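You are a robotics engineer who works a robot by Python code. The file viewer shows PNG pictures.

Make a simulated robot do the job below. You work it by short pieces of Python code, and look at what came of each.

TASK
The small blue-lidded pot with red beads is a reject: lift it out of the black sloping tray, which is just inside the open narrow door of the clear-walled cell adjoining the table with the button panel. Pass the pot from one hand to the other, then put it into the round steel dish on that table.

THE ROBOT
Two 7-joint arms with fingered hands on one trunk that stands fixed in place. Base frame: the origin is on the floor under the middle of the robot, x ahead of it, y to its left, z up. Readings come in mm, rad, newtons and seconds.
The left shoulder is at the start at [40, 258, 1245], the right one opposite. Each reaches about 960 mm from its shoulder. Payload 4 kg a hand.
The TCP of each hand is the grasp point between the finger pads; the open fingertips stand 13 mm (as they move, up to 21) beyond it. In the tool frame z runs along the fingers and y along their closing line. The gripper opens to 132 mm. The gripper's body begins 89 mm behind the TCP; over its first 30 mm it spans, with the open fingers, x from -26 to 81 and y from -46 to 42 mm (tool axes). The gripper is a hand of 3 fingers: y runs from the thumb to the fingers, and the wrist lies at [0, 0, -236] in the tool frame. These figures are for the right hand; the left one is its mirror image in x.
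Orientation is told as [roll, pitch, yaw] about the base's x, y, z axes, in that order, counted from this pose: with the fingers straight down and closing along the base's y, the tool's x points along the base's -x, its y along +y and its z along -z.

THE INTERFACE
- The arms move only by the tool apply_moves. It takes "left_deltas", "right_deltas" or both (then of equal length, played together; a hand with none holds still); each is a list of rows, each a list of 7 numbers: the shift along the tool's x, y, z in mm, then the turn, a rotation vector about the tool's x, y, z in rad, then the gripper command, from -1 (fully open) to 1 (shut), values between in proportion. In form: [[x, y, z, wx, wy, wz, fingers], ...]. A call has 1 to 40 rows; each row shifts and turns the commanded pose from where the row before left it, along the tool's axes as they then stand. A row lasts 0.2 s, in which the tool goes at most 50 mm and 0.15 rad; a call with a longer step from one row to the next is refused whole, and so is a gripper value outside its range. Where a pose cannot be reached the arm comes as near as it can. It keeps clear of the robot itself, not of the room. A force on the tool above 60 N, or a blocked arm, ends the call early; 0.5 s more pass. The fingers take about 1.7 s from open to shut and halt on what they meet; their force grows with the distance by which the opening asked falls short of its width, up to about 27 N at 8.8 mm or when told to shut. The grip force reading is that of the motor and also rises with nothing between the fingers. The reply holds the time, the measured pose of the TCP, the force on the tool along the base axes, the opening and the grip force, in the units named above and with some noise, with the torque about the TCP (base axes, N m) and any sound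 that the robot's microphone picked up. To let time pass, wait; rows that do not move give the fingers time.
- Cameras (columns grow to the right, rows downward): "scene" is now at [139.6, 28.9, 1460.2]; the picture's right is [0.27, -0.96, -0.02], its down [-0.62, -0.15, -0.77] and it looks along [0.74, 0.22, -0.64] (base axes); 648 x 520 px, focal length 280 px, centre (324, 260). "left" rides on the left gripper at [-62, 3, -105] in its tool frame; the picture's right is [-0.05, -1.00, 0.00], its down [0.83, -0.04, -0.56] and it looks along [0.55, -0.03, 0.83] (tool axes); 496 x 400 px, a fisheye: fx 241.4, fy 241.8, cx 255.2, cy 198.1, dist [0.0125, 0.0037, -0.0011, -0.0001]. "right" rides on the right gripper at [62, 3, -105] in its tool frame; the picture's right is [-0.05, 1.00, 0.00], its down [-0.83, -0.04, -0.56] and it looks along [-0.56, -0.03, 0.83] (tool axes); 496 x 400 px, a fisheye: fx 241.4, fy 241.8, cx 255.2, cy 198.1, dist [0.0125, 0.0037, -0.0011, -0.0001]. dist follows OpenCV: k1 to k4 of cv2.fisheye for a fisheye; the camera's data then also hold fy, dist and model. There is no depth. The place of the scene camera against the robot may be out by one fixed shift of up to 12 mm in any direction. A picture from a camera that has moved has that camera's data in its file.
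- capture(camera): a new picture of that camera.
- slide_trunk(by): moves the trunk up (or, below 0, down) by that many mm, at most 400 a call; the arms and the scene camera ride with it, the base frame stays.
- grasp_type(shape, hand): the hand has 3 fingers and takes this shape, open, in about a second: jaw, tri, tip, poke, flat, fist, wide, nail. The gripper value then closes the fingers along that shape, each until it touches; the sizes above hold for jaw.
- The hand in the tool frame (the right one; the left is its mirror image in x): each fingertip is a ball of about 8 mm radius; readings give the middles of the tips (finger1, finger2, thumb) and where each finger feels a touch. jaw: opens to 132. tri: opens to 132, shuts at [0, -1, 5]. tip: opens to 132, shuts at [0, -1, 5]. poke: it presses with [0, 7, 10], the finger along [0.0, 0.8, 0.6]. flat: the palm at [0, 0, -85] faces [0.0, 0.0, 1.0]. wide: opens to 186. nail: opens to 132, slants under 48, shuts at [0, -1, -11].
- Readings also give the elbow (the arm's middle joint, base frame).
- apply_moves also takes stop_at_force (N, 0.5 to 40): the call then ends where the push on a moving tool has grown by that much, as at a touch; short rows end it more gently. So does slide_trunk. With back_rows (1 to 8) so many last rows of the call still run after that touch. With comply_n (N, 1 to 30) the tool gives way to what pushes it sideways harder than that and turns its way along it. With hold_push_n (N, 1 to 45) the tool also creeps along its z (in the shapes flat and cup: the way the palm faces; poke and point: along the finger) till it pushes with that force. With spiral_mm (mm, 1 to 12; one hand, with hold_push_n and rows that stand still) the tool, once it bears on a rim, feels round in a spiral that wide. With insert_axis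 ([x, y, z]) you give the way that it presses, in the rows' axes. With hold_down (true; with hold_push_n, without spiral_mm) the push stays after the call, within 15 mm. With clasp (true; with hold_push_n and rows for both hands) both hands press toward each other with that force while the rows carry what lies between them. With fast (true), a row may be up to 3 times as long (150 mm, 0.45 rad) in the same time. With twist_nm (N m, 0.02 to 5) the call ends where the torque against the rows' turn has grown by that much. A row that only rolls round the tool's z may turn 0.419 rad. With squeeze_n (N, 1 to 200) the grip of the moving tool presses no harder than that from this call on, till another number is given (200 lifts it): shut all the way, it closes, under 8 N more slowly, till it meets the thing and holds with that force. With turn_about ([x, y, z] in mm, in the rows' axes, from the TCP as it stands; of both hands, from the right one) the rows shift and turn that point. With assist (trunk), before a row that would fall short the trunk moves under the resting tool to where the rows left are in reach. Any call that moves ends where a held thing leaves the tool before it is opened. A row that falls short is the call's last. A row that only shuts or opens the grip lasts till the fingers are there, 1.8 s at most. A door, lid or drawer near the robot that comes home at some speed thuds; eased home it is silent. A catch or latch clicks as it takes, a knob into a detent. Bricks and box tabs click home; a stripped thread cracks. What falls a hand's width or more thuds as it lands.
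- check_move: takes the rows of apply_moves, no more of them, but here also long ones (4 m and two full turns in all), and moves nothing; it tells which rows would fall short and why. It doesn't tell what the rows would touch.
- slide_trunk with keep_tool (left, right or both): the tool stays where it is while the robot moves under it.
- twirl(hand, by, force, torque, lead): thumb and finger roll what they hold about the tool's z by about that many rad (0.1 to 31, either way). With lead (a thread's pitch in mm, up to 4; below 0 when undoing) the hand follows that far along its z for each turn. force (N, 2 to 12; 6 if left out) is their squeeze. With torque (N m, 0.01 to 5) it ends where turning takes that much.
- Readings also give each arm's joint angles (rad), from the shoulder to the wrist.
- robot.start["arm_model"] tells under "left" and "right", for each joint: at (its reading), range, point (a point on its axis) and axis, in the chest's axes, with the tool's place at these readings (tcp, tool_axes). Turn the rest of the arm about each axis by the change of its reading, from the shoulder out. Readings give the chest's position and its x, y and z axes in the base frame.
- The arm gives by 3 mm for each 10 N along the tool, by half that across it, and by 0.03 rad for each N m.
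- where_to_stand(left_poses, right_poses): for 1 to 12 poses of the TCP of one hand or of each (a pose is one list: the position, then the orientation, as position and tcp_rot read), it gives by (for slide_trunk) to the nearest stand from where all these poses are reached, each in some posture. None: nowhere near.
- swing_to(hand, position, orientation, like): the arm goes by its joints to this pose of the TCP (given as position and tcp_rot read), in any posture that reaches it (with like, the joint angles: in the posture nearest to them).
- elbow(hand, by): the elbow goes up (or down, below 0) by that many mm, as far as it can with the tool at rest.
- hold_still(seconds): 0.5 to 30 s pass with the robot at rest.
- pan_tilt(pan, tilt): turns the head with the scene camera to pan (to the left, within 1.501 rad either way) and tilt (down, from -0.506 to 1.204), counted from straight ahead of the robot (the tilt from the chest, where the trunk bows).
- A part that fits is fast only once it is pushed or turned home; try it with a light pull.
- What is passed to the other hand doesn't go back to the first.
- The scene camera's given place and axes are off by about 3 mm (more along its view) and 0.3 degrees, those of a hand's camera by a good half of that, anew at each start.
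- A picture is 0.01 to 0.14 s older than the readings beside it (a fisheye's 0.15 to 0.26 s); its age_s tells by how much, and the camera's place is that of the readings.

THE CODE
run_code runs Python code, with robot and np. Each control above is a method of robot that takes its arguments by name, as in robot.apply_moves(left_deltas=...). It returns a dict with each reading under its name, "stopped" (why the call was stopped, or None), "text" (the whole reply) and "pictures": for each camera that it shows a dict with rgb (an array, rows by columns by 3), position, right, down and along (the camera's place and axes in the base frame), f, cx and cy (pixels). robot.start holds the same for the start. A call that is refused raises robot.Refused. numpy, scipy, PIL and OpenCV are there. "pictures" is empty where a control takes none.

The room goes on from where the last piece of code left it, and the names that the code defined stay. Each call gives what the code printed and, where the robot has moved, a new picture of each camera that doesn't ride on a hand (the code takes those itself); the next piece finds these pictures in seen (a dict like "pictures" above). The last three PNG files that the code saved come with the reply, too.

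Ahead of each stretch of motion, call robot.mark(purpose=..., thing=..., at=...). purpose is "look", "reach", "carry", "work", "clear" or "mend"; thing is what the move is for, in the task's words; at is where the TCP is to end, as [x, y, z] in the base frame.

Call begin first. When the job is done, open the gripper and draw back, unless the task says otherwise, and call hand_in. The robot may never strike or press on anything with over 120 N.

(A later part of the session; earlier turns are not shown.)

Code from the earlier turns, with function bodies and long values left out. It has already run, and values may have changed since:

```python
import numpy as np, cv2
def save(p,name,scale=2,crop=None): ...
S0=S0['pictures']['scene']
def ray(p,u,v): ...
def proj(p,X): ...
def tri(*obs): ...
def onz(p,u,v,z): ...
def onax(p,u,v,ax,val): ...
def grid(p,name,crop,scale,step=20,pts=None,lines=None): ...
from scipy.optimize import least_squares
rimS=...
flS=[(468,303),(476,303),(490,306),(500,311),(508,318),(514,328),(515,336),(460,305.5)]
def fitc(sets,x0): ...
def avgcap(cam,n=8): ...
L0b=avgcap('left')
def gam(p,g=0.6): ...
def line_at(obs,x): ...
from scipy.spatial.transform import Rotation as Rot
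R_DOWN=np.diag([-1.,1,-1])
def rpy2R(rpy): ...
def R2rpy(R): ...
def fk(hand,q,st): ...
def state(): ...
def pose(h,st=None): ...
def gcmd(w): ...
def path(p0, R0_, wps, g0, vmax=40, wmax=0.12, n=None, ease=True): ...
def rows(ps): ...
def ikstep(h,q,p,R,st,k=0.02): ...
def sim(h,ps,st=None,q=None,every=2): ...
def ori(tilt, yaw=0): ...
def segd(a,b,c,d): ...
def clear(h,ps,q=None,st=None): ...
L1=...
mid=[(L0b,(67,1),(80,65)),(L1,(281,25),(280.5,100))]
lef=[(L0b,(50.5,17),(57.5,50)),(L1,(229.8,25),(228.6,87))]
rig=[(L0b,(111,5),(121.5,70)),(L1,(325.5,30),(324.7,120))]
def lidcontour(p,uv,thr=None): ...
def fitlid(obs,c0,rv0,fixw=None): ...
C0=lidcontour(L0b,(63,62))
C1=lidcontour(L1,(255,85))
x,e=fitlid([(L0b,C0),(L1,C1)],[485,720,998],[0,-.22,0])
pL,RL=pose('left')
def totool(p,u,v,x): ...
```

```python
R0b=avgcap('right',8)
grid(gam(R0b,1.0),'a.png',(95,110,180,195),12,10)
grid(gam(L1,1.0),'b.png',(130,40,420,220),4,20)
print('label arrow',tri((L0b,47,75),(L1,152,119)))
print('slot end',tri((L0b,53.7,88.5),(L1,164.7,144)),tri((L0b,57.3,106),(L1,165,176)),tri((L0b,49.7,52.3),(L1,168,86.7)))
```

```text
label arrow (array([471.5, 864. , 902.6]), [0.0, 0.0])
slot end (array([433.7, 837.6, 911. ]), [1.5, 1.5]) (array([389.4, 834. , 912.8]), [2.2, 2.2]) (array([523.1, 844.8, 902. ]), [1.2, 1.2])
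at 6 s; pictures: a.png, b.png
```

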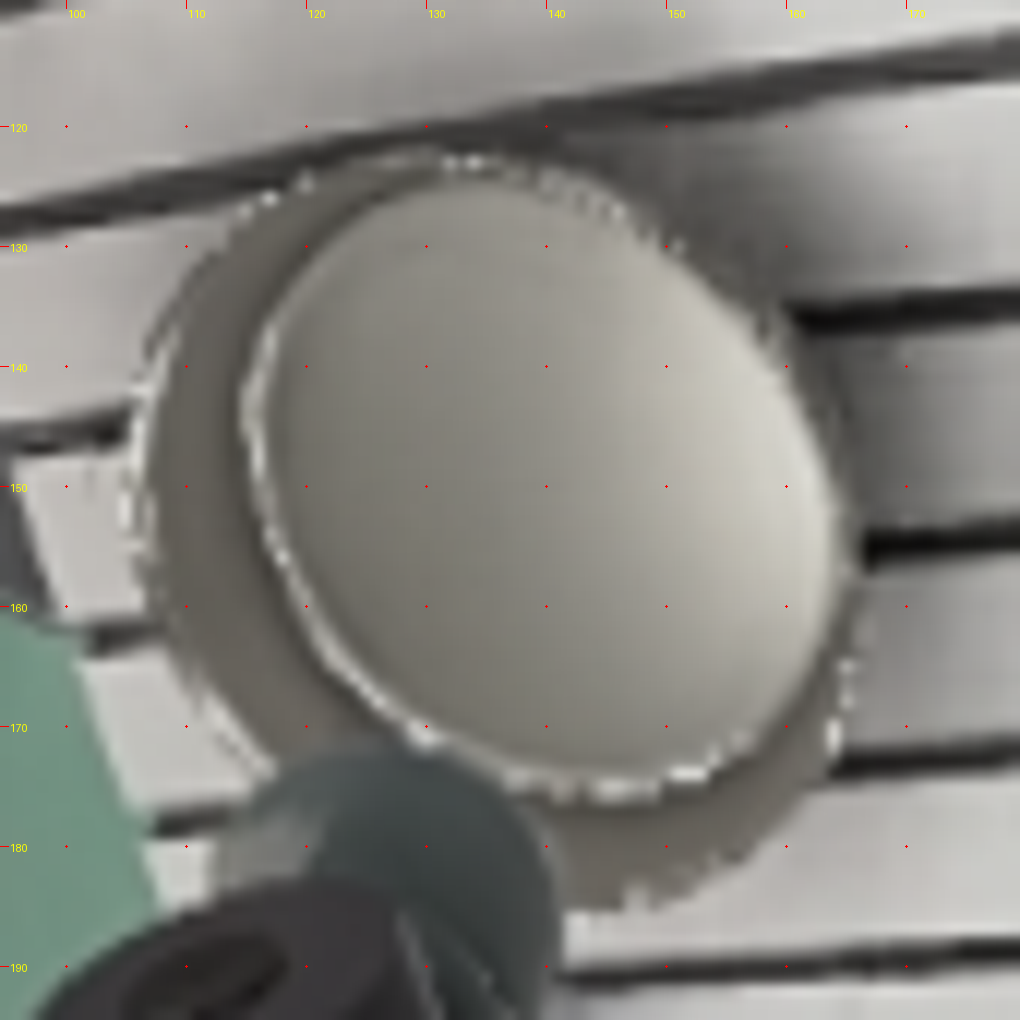

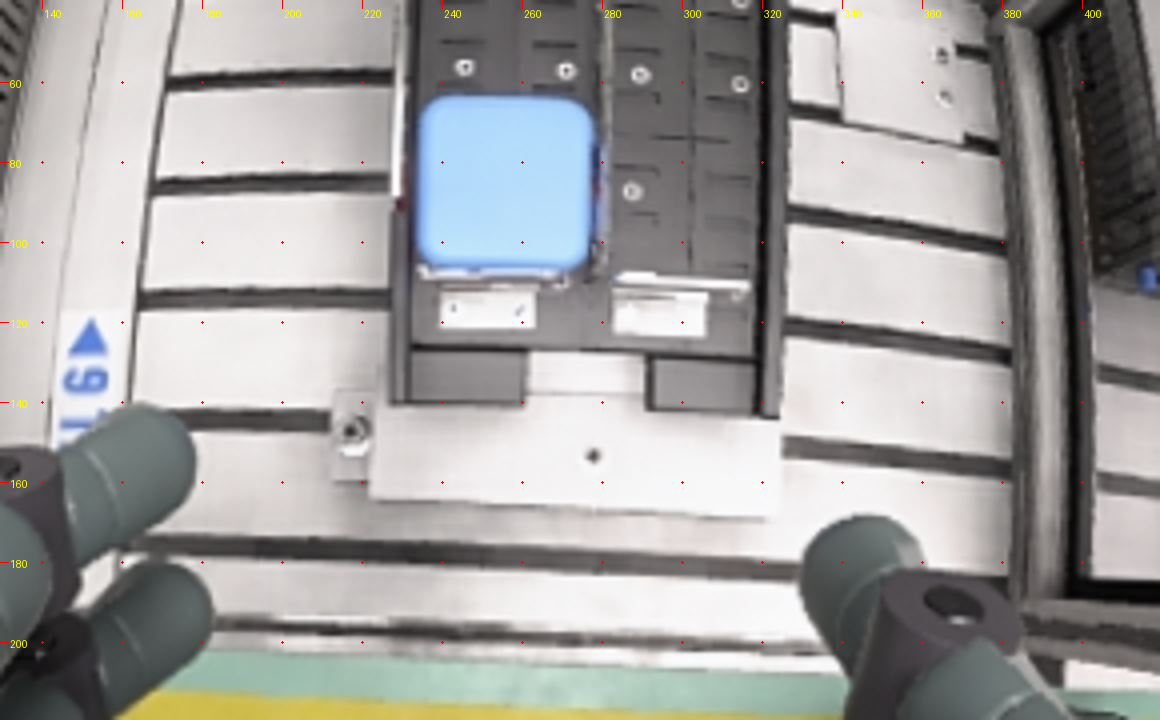

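```python
rimR=[(105,150),(106.5,140),(112,130),(120,124),(130,122),(141,124),(150,129.5),(159,137),(164.5,149),(166,163),(163,174),(156,181),(145,185.3),(115,174),(109,166)]
flR=[(115.3,145),(117,136.5),(122,128.5),(118,156),(122,164.5),(130,171),(138,174.3),(146,175),(152,173.8),(159,169)]
def conc(p,rim,fl,zf):
    def f(x):
        o=[]
        for pts,z,rr in((rim,x[2],x[3]),(fl,zf,x[4])):
            for u,v in pts:
                oo,d=ray(p,u,v);X=oo+d*(z-oo[2])/d[2];o.append(np.hypot(X[0]-x[0],X[1]-x[1])-rr)
        return o
    s=least_squares(f,[635,-211,935,74,62]);return s.x.round(1),np.std(s.fun).round(2)
for zf in (903,906): print(conc(R0b,rimR,flR,zf),conc(S0,rimS,flS,zf))
print([onz(S0,u,v,900) for u,v in[(460,329),(470,340),(480,345.5),(492,348),(503,346)]])
print([onz(R0b,u,v,900) for u,v in[(170,135.3),(170,154.5),(170,172.7),(170,189)]])
```

```text
(array([ 636.8, -214.8,  932. ,   76.3,   64.1]), np.float64(0.81)) (array([ 645.1, -218.4,  931.3,   76.2,   66.5]), np.float64(0.8))
(array([ 635.7, -213.1,  934.9,   75.8,   63.7]), np.float64(0.81)) (array([ 642.4, -217.1,  934.2,   75.8,   66.1]), np.float64(0.79))
[array([ 616.1, -162.5,  900. ]), array([ 589.5, -181.8,  900. ]), array([ 579.7, -201.6,  900. ]), array([ 579.6, -226.4,  900. ]), array([ 591.2, -250.9,  900. ])]
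[array([ 611.1, -133.2,  900. ]), array([ 655.7, -142.6,  900. ]), array([ 700.9, -153. ,  900. ]), array([ 744.7, -163.7,  900. ])]
at 6 s; pictures: none, as the robot has not moved
```

```python
print('stop top',tri((L0b,104.5,63.5),(L1,316.5,110.5)))
Rpot=(Rot.from_euler('z',1,degrees=True)*Rot.from_euler('y',-11.9,degrees=True)).as_matrix()
Rg=Rpot@Rot.from_euler('z',-90,degrees=True).as_matrix()@R_DOWN
nrm=Rpot[:,2];lid=np.array([482.8,714.2,1002.2])
hov=lid+nrm*42
p0,Rl=pose('left')
ps=path(p0,Rl,[(hov+nrm*45-[12,0,0],(Rot.from_rotvec(Rot.from_matrix(Rg@Rl.T).as_rotvec()*.68)).as_matrix()@Rl,gcmd(74)),(hov,Rg,gcmd(72))],gcmd(80),wmax=.135)
sim('left',ps,every=4);print(clear('left',ps));rw=rows(ps);a=np.array(rw);print(len(rw),np.linalg.norm(a[:,:3],axis=1).max(),np.linalg.norm(a[:,3:6],axis=1).max())
c=robot.check_move(left_deltas=rw)['text'];print(c)
if 'every row is in reach' in c:
    robot.mark(purpose='reach',thing='blue-lidded pot with red beads',at=[float(v) for v in hov])
    ST=robot.apply_moves(left_deltas=rw);print(ST['text'])
    L2=avgcap('left',6);save(L2,'l.png',2.5)
```

```text
stop top (array([468.6, 641.7, 969.1]), [1.6, 1.6])
0 [ 383.  712. 1113.] q [ 1.46  2.07 -1.25  1.93  1.77 -1.14  1.44] elb [ -92.  572. 1283.] wr [ 265.  712. 1318.] 0.0
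4 [ 407.  713. 1111.] q [ 1.45  1.95 -1.22  1.82  1.78 -1.25  1.11] elb [ -54.  586. 1277.] wr [ 302.  722. 1323.] 0.0
8 [ 437.  714. 1102.] q [ 1.43  1.8  -1.18  1.69  1.74 -1.37  0.68] elb [  -5.  597. 1269.] wr [ 353.  728. 1322.] 0.0
12 [ 461.  714. 1075.] q [ 1.39  1.68 -1.18  1.6   1.66 -1.43  0.27] elb [  36.  601. 1260.] wr [ 398.  723. 1302.] 0.0
16 [ 474.  714. 1043.] q [ 1.35  1.61 -1.2   1.56  1.59 -1.42 -0.03] elb [  58.  601. 1252.] wr [ 426.  713. 1275.] 0.0
[(125, 94), (125, 94), (126, 94), (128, 94), (130, 95), (133, 97), (136, 99), (140, 100), (142, 99), (140, 100), (137, 101), (132, 102), (127, 104), (122, 107), (117, 111), (114, 113), (112, 114)]
16 11.491901162232827 0.11272451381729606
every row is in reach
left fingertips at the last pose, as now bent (base frame): [[524.0, 705.0, 1048.0], [524.0, 729.0, 1048.0], [429.0, 715.0, 1028.0]]
t: 9.9
left_position: [476.4, 715.9, 1042.6]
left_tcp_rot: [0.21, -0.004, -1.554]
left_contact_force: [0.3, -0.1, 0.1]
left_ft_torque: [-0.01, 0.03, 0.0]
left_grip_width: 73.1
left_finger_force: 0.1
left_shape: jaw
left_fingertips: [[-12.3, 45.1, 5.6], [11.9, 45.1, 4.6], [0.4, -45.8, 3.3]]
left_joint angles: [1.323, 1.62, -1.166, 1.569, 1.595, -1.424, -0.03]
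left_elbow: [57.1, 599.4, 1252.8]
right_position: [525.0, 55.6, 1273.0]
right_tcp_rot: [-0.002, 0.002, 0.001]
right_contact_force: [0.2, -0.3, 0.1]
right_ft_torque: [0.02, -0.02, -0.01]
right_grip_width: 132.0
right_finger_force: 0.0
right_shape: jaw
right_fingertips: [[11.6, 74.6, 5.7], [-12.8, 73.5, 5.3], [-0.5, -75.4, 4.0]]
right_joint angles: [1.927, 0.087, -1.183, 1.379, 1.773, -2.012, -0.182]
right_elbow: [366.0, -260.5, 1343.9]
left joints allow a turn about the tool's z of: [2.967, -2.967]
trunk travel left (down, up): [-275.0, 187.0]
chest position: [5.1, 2.8, 1248.5]
chest axes: [[0.9956, -0.0002, -0.0941], [0.0, 1.0, -0.0027], [0.0941, 0.0027, 0.9956]]
head pan, tilt: [1.0, 0.55]
at 10 s; pictures: scene, l.png
```

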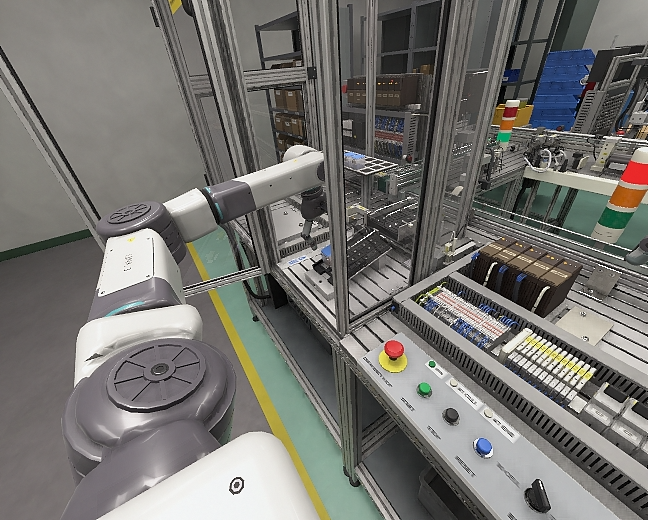

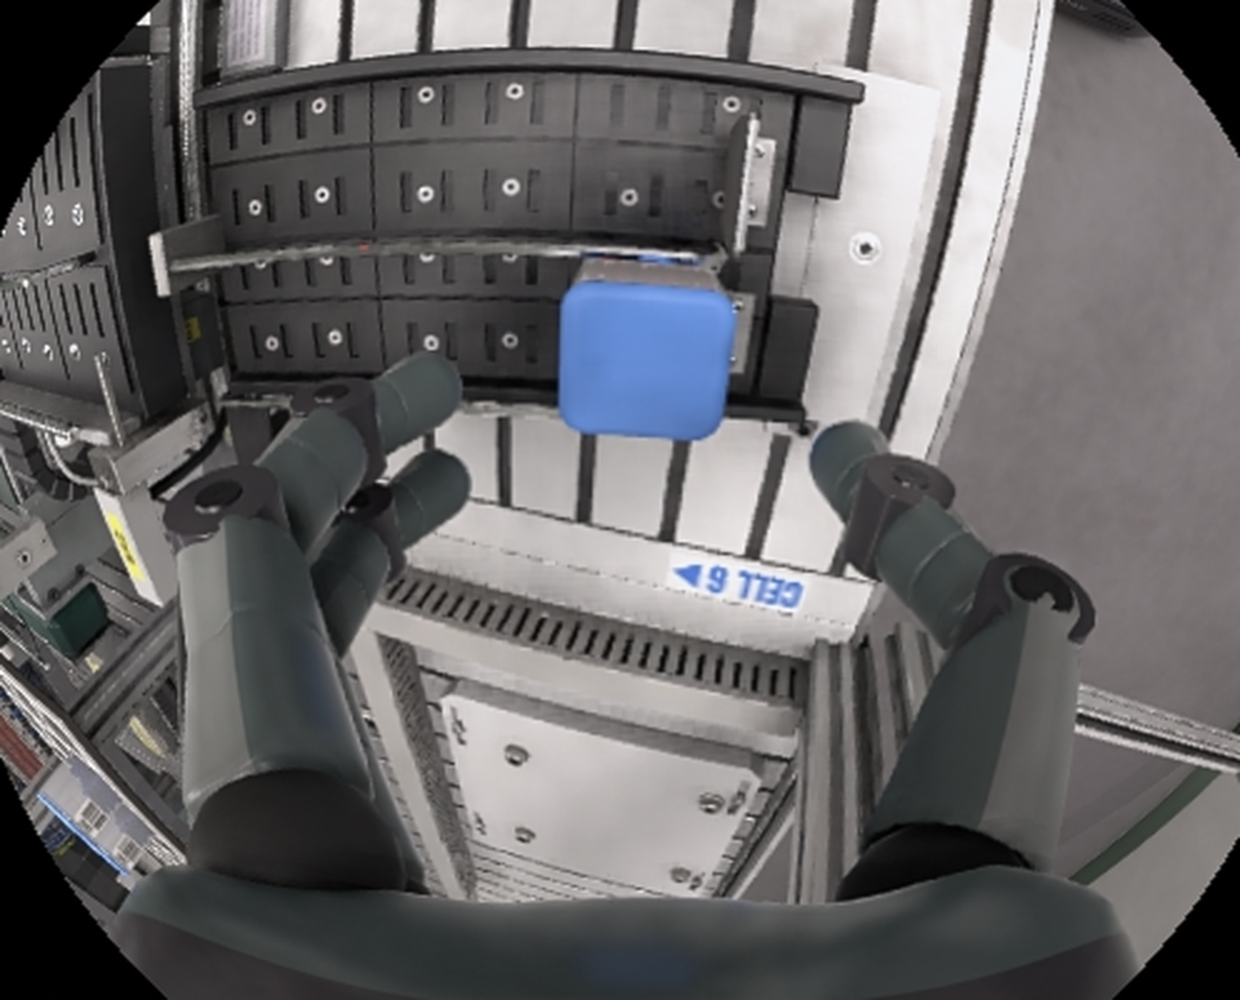

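```python
C2=lidcontour(L2,(258,145))
for obs in ([(L1,C1),(L2,C2)],[(L0b,C0),(L1,C1),(L2,C2)]):
    x,e=fitlid(obs,[483,714,1002],[0,-.21,0]);print(x.round(3),e)
x,e=fitlid([(L2,C2)],[483,714,1002],[0,-.21,0],fixw=45);print(x.round(3),e)
print('screws',tri((L2,629/2.5-.3,197/2.5-.3),(L1,287.6,87.2)),tri((L2,511/2.5-.3,187/2.5-.3),(L1,289.5,58)),tri((L2,510/2.5-.3,340/2.5-.3),(L1,245.7,56.2)),tri((L2,865.5/2.5-.3,248/2.5-.3),(L1,277.7,153.4)))
grid(gam(L2,.7),'a.png',(200,70,330,190),8,10,pts=[lid+Rpot@np.array([a,b,0]) for a in(-22.5,0,22.5) for b in (-22.5,0,22.5)])
```

```text
[ 4.84901e+02  7.14135e+02  9.94835e+02 -1.41000e-01 -2.47000e-01
 -1.90000e-02  4.68840e+01  8.83600e+00] 0.577766350176841
[ 4.83912e+02  7.13560e+02  9.98338e+02 -8.40000e-02 -3.04000e-01
 -7.00000e-03  4.59230e+01  8.80400e+00] 1.662492490986625
[ 4.84610e+02  7.13051e+02  9.97292e+02 -9.70000e-02 -2.04000e-01
 -1.20000e-02  4.50000e+01  8.12600e+00] 0.13257686335855054
screws (array([502. , 674. , 953.3]), [0.7, 0.7]) (array([541.1, 672.5, 957.6]), [1.4, 1.4]) (array([543.1, 727.9, 952.4]), [0.6, 0.6]) (array([421.7, 681.7, 928.9]), [0.5, 0.5])
at 10 s; pictures: a.png
```

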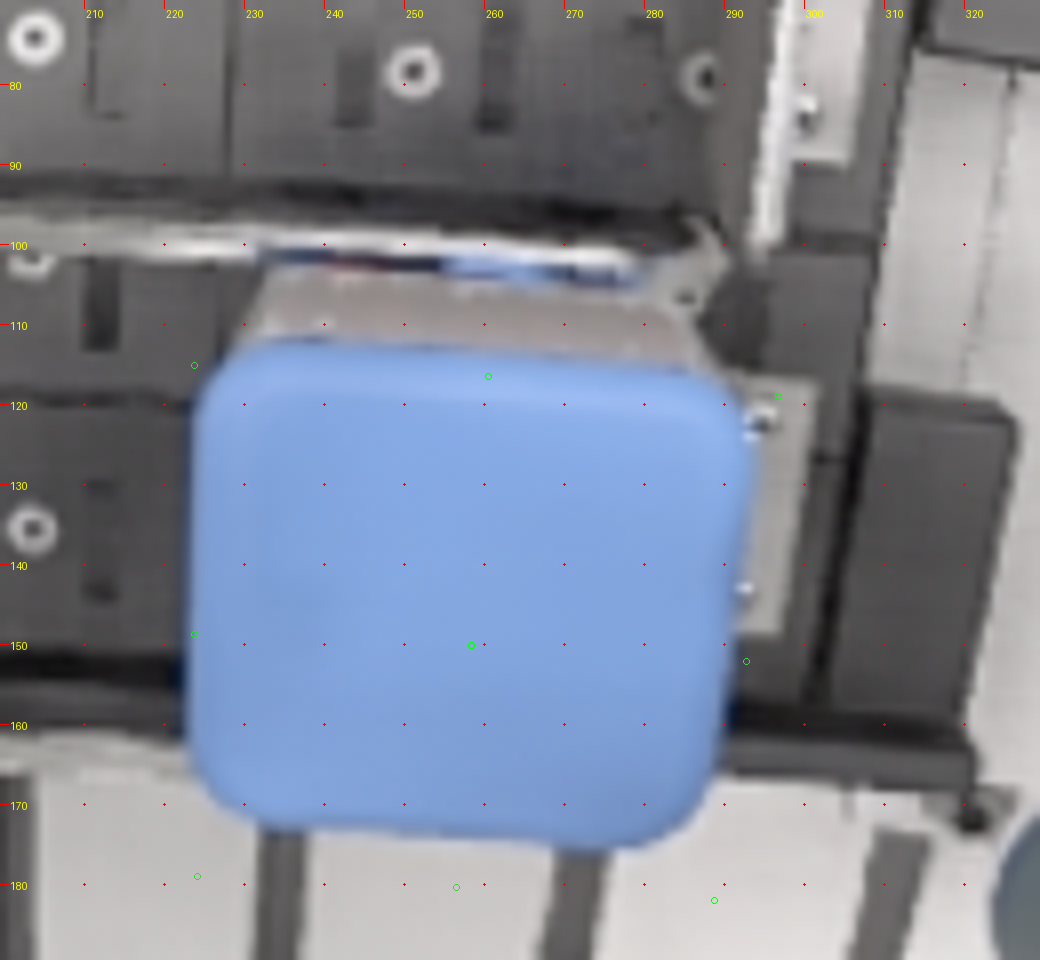

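```python
def adj(p,e):
    q=dict(p);M=np.array([p['right'],p['down'],p['along']]).T
    q['position']=p['position']+M@e[:3];M2=M@Rot.from_rotvec(e[3:6]).as_matrix()
    q['right'],q['down'],q['along']=M2.T;return q
def blob(p,u,v,r=4):
    g=p['rgb'].astype(float).mean(2);u0,v0=int(round(u)),int(round(v));w=g[v0-r:v0+r+1,u0-r:u0+r+1]
    w=np.clip(np.abs(w-np.median(np.r_[w[0],w[-1],w[:,0],w[:,-1]]))-15,0,60);yy,xx=np.mgrid[-r:r+1,-r:r+1]
    return u0+(w*xx).sum()/w.sum(),v0+(w*yy).sum()/w.sum()
F=[[(92.5,47.4),(287.6,87.2),blob(L2,251.3,78.5,5)],
   [(89.3,28.5),(289.5,58),blob(L2,204,74.5,5)],
   [(86,14),(288,36.7),blob(L2,170,77.3,5)],
   [(68.3,35.4),(245.7,56.2),blob(L2,203.6,135.7,5)],
   [(64.6,21.8),(244.7,34.8),blob(L2,172.3,137,5)],
   [(102.8,24.8),(314.5,60.4),blob(L2,205.7,36.3,5)],
   [(100.6,9.7),(314.5,39.3),blob(L2,170,37.7,5)],
   [(100.7,85.8),(277.7,153.4),(346,99)],
   [(47,75),(152,119),(269,229.3)]]
cams=[L0b,L1,L2]
def f(x):
    e=x[:6];o=list(e[:3]/1.5*.4)+list(e[3:]/.003*.4)
    for j,c in enumerate(cams):
        d=x[6+6*j:12+6*j];o+=list(d[:3]/.4*.4)+list(d[3:]/.001*.4)
        cc=adj(c,e+d)
        for i,ft in enumerate(F): o+=list(proj(cc,x[24+3*i:27+3*i])-ft[j])
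    return o
X0=np.concatenate([tri(*[(c,*uv) for c,uv in zip(cams,ft)])[0] for ft in F])
s=least_squares(f,np.r_[np.zeros(24),X0],loss='soft_l1',f_scale=.5,x_scale='jac');eL=s.x[:6];print(eL.round(4),np.std(s.fun));print(s.x[24:].reshape(-1,3).round(1))
def fitslab(obs,c0,R0_,w=None,th=4.5,free=True):
    # silhouette of a rounded slab (top edge bevelled): min over layers of signed distance
    rays=[ray(p,u,v) for p,C in obs for u,v in C];O=np.array([a for a,b in rays]);D=np.array([b for a,b in rays])
    def f(x):
        R=R0_@Rot.from_rotvec(x[3:6]).as_matrix();o=(O-x[:3])@R;d=D@R;out=[]
        for z,ins in((0,2.),(-.7,.7),(-2,0),(-th,0)):
            X=o-d*((o[:,2]-z)/d[:,2])[:,None];ww=w or x[6];rr=x[7];q=np.abs(X[:,:2])-(ww/2-rr)
            out.append(np.linalg.norm(np.maximum(q,0),axis=1)+np.minimum(q.max(1),0)-rr+ins)
        return np.r_[np.min(out,0),x[3:5]*(5 if free else 500)]
    s=least_squares(f,np.r_[c0,0,0,0,45,8],loss='soft_l1',f_scale=.5);return s.x,np.std(s.fun)
A=[adj(c,eL) for c in cams]
for fr in(True,False):
    x,e=fitslab(list(zip(A,[C0,C1,C2])),lid,Rpot,free=fr);print(x.round(3),e)
    x,e=fitslab([(A[2],C2)],lid,Rpot,w=45,free=fr);print(x.round(3),e)
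```

```text
[-4.620e-02  5.360e-01  7.836e-01 -3.000e-04  2.900e-03  2.100e-03] 0.8632880505359836
[[502.3 674.2 952.4]
 [539.3 672.9 961. ]
 [568.1 675.3 966.4]
 [539.1 726.6 959.9]
 [567.5 728.9 966.5]
 [539.2 641.5 961.8]
 [567.8 641.8 967.4]
 [421.6 682.  924.7]
 [472.2 864.1 900.3]]
[ 4.827460e+02  7.138370e+02  1.001455e+03 -1.590000e-01 -1.900000e-02
 -2.000000e-02  4.513300e+01  8.399000e+00] 0.9640891754850834
[ 4.83768e+02  7.14808e+02  9.98663e+02 -1.52000e-01  9.00000e-03
 -1.80000e-02  4.53200e+01  7.84800e+00] 0.1728860878419141
[ 4.827700e+02  7.134440e+02  1.002426e+03 -8.900000e-02 -0.000000e+00
 -1.300000e-02  4.440400e+01  8.262000e+00] 2.611057330065308
[ 4.84445e+02  7.15538e+02  9.94541e+02 -2.00000e-03  0.00000e+00
 -2.20000e-02  3.99080e+01  8.03300e+00] 0.6270151012082816
at 10 s; pictures: none, as the robot has not moved
```

```python
def fitslab2(obs,c0,R0_,shape=None,wt=500):
    rays=[ray(p,u,v) for p,C in obs for u,v in C];O=np.array([a for a,b in rays]);D=np.array([b for a,b in rays])
    def f(x):
        R=R0_@Rot.from_rotvec(x[3:6]).as_matrix();o=(O-x[:3])@R;d=D@R;out=[]
        ww,rr,th,bv=shape if shape is not None else x[6:10]
        for z,ins in((0,bv),(-.3*bv,.3*bv),(-bv,0),(-bv-abs(th),0)):
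            X=o-d*((o[:,2]-z)/d[:,2])[:,None];q=np.abs(X[:,:2])-(ww/2-rr)
            out.append(np.linalg.norm(np.maximum(q,0),axis=1)+np.minimum(q.max(1),0)-rr+ins)
        return np.r_[np.min(out,0),x[3:5]*wt]
    s=least_squares(f,np.r_[c0,0,0,0,45,8,2,2],loss='linear');return s.x,np.std(s.fun)
np.set_printoptions(suppress=True)
for wt in (2000,5):
    x,e=fitslab2(list(zip(A,[C0,C1,C2])),lid,Rpot,wt=wt);print(x.round(3),e)
x,e=fitslab2(list(zip(A,[C0,C1,C2])),lid,Rpot,wt=2000)
def box(c,R,w=45,h=49):
    k=[c+R@np.array([a*w/2,b*w/2,z]) for z in(0,-h) for a,b in((1,1),(1,-1),(-1,-1),(-1,1))]
    return [(k[i],k[(i+1)%4]) for i in range(4)]+[(k[4+i],k[4+(i+1)%4]) for i in range(4)]+[(k[i],k[i+4]) for i in range(4)]
bx=box(x[:3],Rpot@Rot.from_rotvec(x[3:6]).as_matrix())
grid(A[0],'a.png',(40,30,110,90),10,10,lines=bx);grid(A[1],'b.png',(220,50,295,125),10,10,lines=bx);grid(A[2],'c.png',(210,80,310,190),8,10,lines=bx)
```

```text
[ 482.758  712.855 1001.1     -0.      -0.      -0.005   44.698    8.553
    0.       2.122] 1.0986452187402955
[ 481.973  713.929 1003.855   -0.135   -0.027   -0.014   45.747    8.747
   -0.       6.043] 0.826923382154522
at 10 s; pictures: a.png, b.png, c.png
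```

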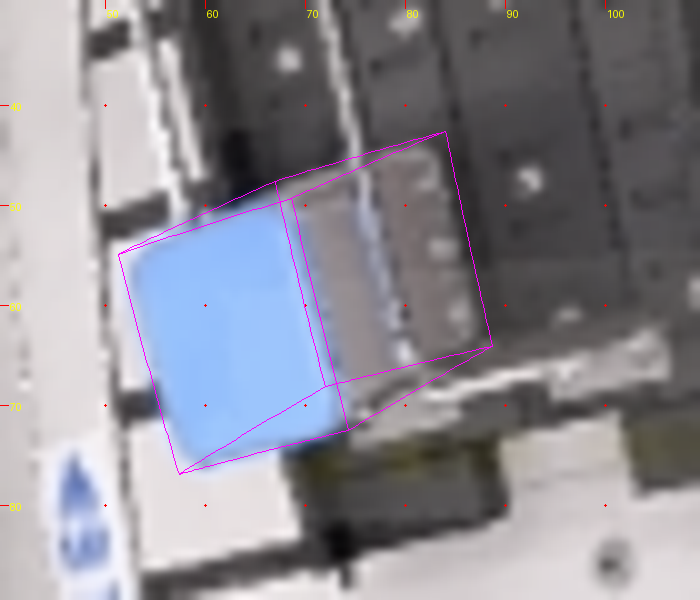

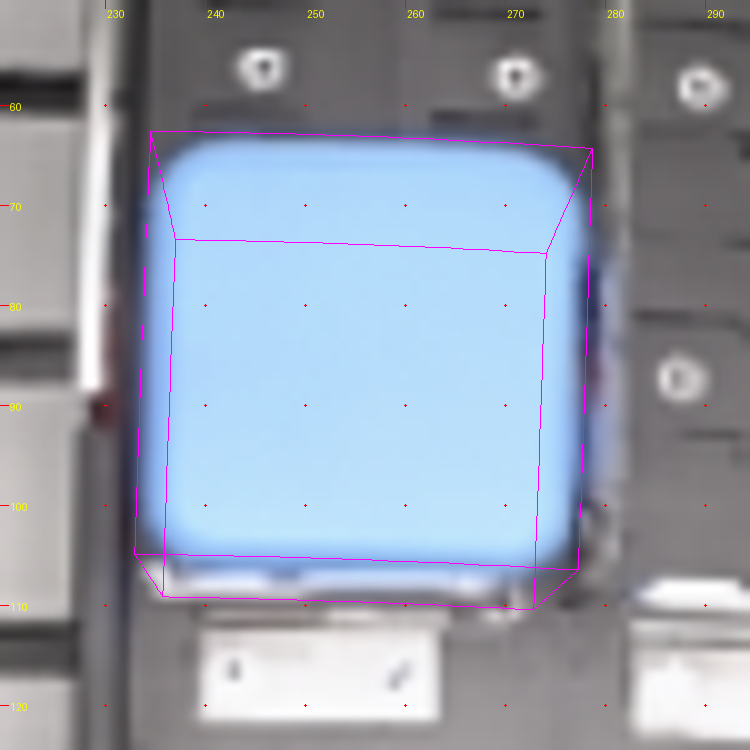

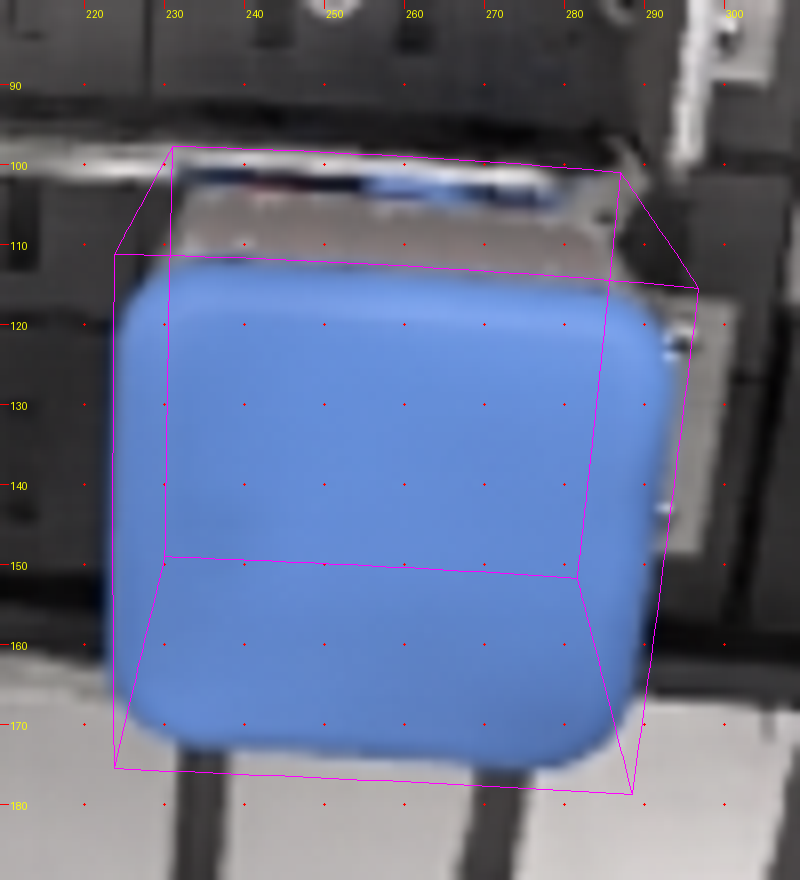

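```python
lid=np.array([483.0,713.2,1001.0]);tg=lid-nrm*6.5
p0,Rl=pose('left')
ps=path(p0,Rl,[(tg,Rg,gcmd(62))],gcmd(72),n=5)
rw=rows(ps)
robot.mark(purpose='reach',thing='blue-lidded pot with red beads',at=[float(v) for v in tg])
ST=robot.apply_moves(left_deltas=rw,stop_at_force=6);print(ST['stopped'],tg,[ (k,ST[k]) for k in ST if k.startswith('left')])
L3=avgcap('left',4);grid(adj(L3,eL),'l.png',(120,90,400,300),4,20,lines=box(lid,Rpot))
```

```text
None [484.34012307 713.22339194 994.6396916 ] [('left_position', [484.5, 715.3, 994.4]), ('left_tcp_rot', [0.213, 0.002, -1.552]), ('left_contact_force', [-0.3, 0.1, -0.6]), ('left_ft_torque', [-0.01, 0.02, -0.03]), ('left_grip_width', 62.6), ('left_finger_force', 0.0), ('left_shape', 'jaw'), ('left_fingertips', [[-11.4, 40.1, 4.3], [12.0, 40.2, 4.7], [0.2, -40.3, 4.1]]), ('left_joint angles', [1.255, 1.6, -1.213, 1.559, 1.585, -1.307, -0.023]), ('left_elbow', [61.2, 600.9, 1248.0]), ("left joints allow a turn about the tool's z of", [2.967, -2.967])]
at 12 s; pictures: scene, l.png
```

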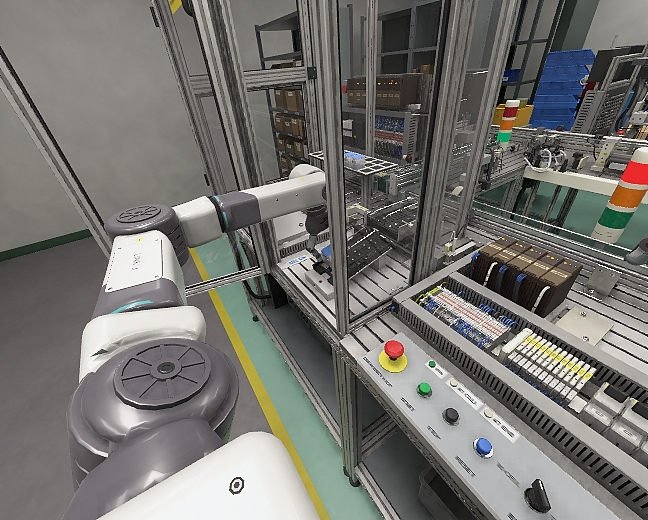

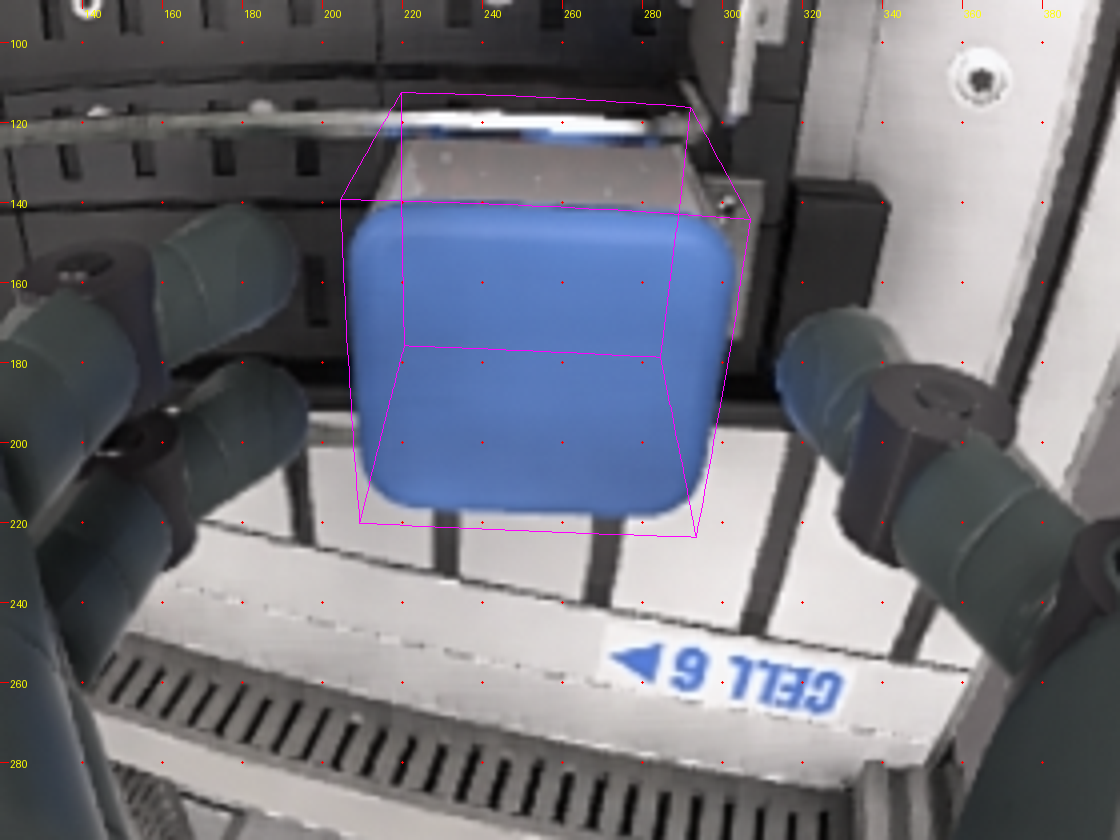

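```python
C3=lidcontour(L3,(255,180))
A3=adj(L3,eL)
def fitslab3(obs,c0,R0_,shape=None,wt=2000):
    rays=[ray(p,u,v) for p,C in obs for u,v in C];O=np.array([a for a,b in rays]);D=np.array([b for a,b in rays])
    def f(x):
        R=R0_@Rot.from_rotvec(x[3:6]).as_matrix();o=(O-x[:3])@R;d=D@R;out=[]
        wx,wy,rr=shape if shape is not None else x[6:9];bv=3
        for z,ins in((0,bv),(-.3*bv,.3*bv),(-bv,0),(-bv-.5,0)):
            X=o-d*((o[:,2]-z)/d[:,2])[:,None];q=np.abs(X[:,:2])-(np.array([wx,wy])/2-rr)
            out.append(np.linalg.norm(np.maximum(q,0),axis=1)+np.minimum(q.max(1),0)-rr+ins)
        return np.r_[np.min(out,0),x[3:5]*wt]
    s=least_squares(f,np.r_[c0,0,0,0,45,45,8]);return s.x,np.std(s.fun)
for nm,obs in (('23',[(A[2],C2),(A3,C3)]),('123',[(A[1],C1),(A[2],C2),(A3,C3)]),('0123',[(A[0],C0),(A[1],C1),(A[2],C2),(A3,C3)])):
    for wt in (2000,5):
        x,e=fitslab3(obs,lid,Rpot,wt=wt);print(nm,x.round(3),round(e,2))
```

```text
23 [ 483.182  713.242 1000.543   -0.      -0.      -0.004   44.779   42.367
    7.813] 0.2
23 [ 483.069  713.259 1000.804   -0.025   -0.009   -0.007   44.682   42.74
    7.85 ] 0.19
123 [ 483.11   713.302 1000.096   -0.      -0.       0.001   45.653   43.399
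    8.167] 0.86
123 [ 482.641  713.851 1000.896   -0.147   -0.038   -0.01    45.347   45.83
    8.573] 0.65
0123 [ 482.802  712.972 1001.306   -0.      -0.       0.      45.277   42.961
    8.129] 0.91
0123 [ 482.602  713.54  1001.429   -0.111   -0.024   -0.007   45.237   45.091
    8.538] 0.75
at 12 s; pictures: none, as the robot has not moved
```

```python
robot.mark(purpose='reach',thing='blue-lidded pot with red beads',at=[484.3,713.2,994.5])
ST=robot.apply_moves(left_deltas=[[-2,0,0,0,0,0,gcmd(54)],[0,0,0,0,0,0,1],[0,0,0,0,0,0,1]],squeeze_n=12);print(ST['text'])
L4=avgcap('left',4);grid(adj(L4,eL),'l.png',(120,90,400,300),4,20,lines=box(lid,Rpot))
```

```text
t: 13.9
left_position: [483.6, 712.5, 996.7]
left_tcp_rot: [0.206, 0.004, -1.553]
left_contact_force: [0.3, 0.9, 1.6]
left_mean force: [0.15, 0.07, 1.28]
left_ft_torque: [0.0, 0.04, 0.03]
left_grip_width: 40.0
left_finger_force: 12.0
left_shape: jaw
left_fingertips: [[-12.1, 28.9, 5.0], [12.2, 28.7, 4.9], [0.3, -26.3, 3.8]]
left_touch: [[-12.5, 23.0, 5.0], [11.0, 23.6, 5.4], [0.1, -22.7, 4.9]]
left_joint angles: [1.257, 1.6, -1.211, 1.564, 1.578, -1.316, -0.014]
left_elbow: [63.1, 599.0, 1249.4]
right_position: [524.9, 55.5, 1273.1]
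right_tcp_rot: [-0.002, 0.002, 0.001]
right_contact_force: [0.1, 0.2, -0.3]
right_mean force: [0.2, 0.04, -0.08]
right_ft_torque: [-0.03, 0.02, -0.02]
right_grip_width: 132.0
right_finger_force: 0.1
right_shape: jaw
right_fingertips: [[11.6, 74.6, 5.7], [-12.8, 73.5, 5.3], [-0.5, -75.4, 4.0]]
right_joint angles: [1.927, 0.087, -1.183, 1.379, 1.773, -2.012, -0.182]
right_elbow: [366.0, -260.5, 1343.9]
left joints allow a turn about the tool's z of: [2.967, -2.967]
trunk travel left (down, up): [-275.0, 187.0]
chest position: [4.9, 2.6, 1248.6]
chest axes: [[0.9956, -0.0003, -0.0939], [0.0, 1.0, -0.0026], [0.0939, 0.0025, 0.9956]]
head pan, tilt: [1.0, 0.55]
at 14 s; pictures: scene, l.png
```

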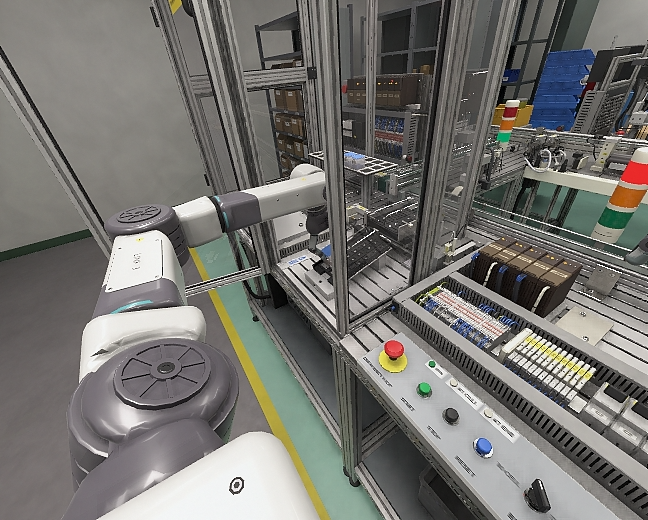

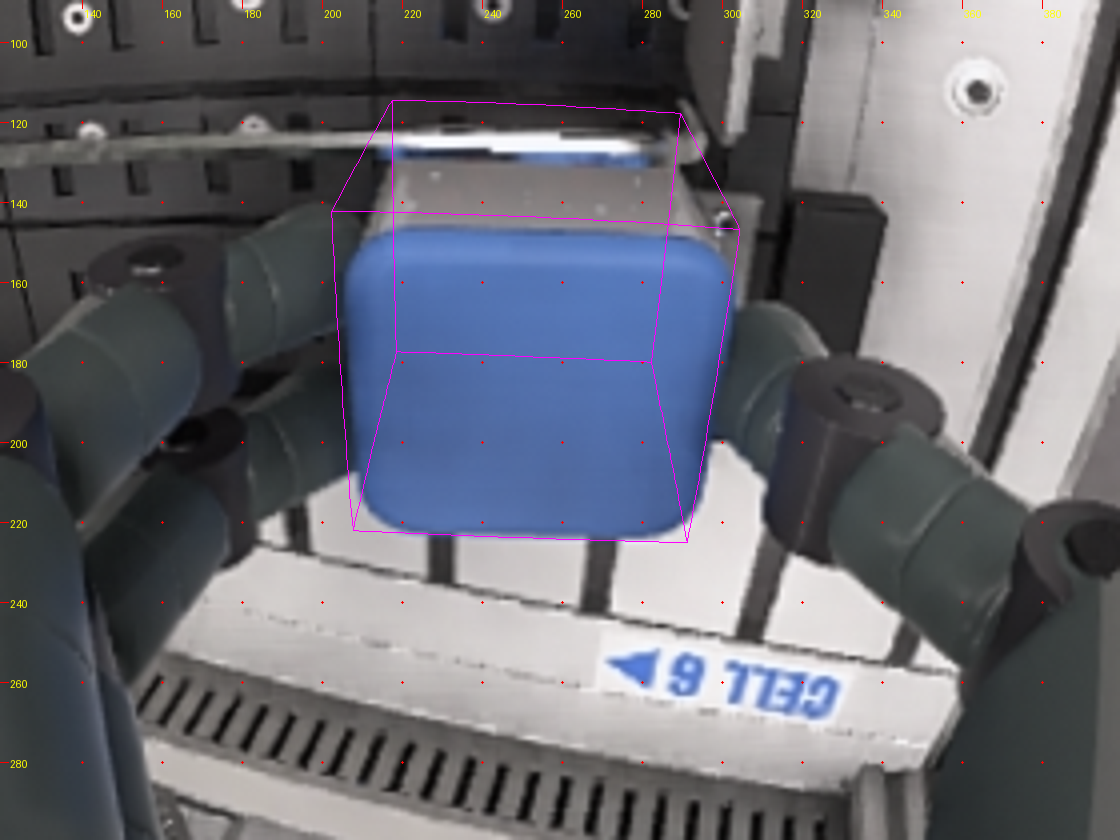

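```python
p0,Rl=pose('left')
robot.mark(purpose='carry',thing='blue-lidded pot with red beads',at=[float(v) for v in p0+nrm*70])
ST=robot.apply_moves(left_deltas=[[0,0,-d,0,0,0,1] for d in (5,10,15,20,20)]);print(ST['stopped'],[(k,ST[k]) for k in ST if k.startswith('left')])
L5=avgcap('left',4);save(L5,'l.png',2)
S3=avgcap('scene',4);grid(S3,'s.png',(280,180,380,290),8,20)
```

```text
None [('left_position', [468.9, 710.8, 1062.7]), ('left_tcp_rot', [0.206, 0.004, -1.553]), ('left_contact_force', [0.2, 0.0, -0.6]), ('left_ft_torque', [-0.04, 0.01, 0.0]), ('left_grip_width', 38.5), ('left_finger_force', 12.0), ('left_shape', 'jaw'), ('left_fingertips', [[-11.9, 28.2, 5.0], [12.7, 27.9, 4.9], [0.3, -26.3, 3.8]]), ('left_touch', [[-12.9, 23.5, 4.9], [11.3, 23.9, 5.6], [0.3, -20.3, 4.3]]), ('left_joint angles', [1.311, 1.642, -1.112, 1.607, 1.593, -1.47, -0.01]), ('left_elbow', [52.5, 599.5, 1255.4]), ("left joints allow a turn about the tool's z of", [2.967, -2.967])]
at 15 s; pictures: scene, l.png, s.png
```

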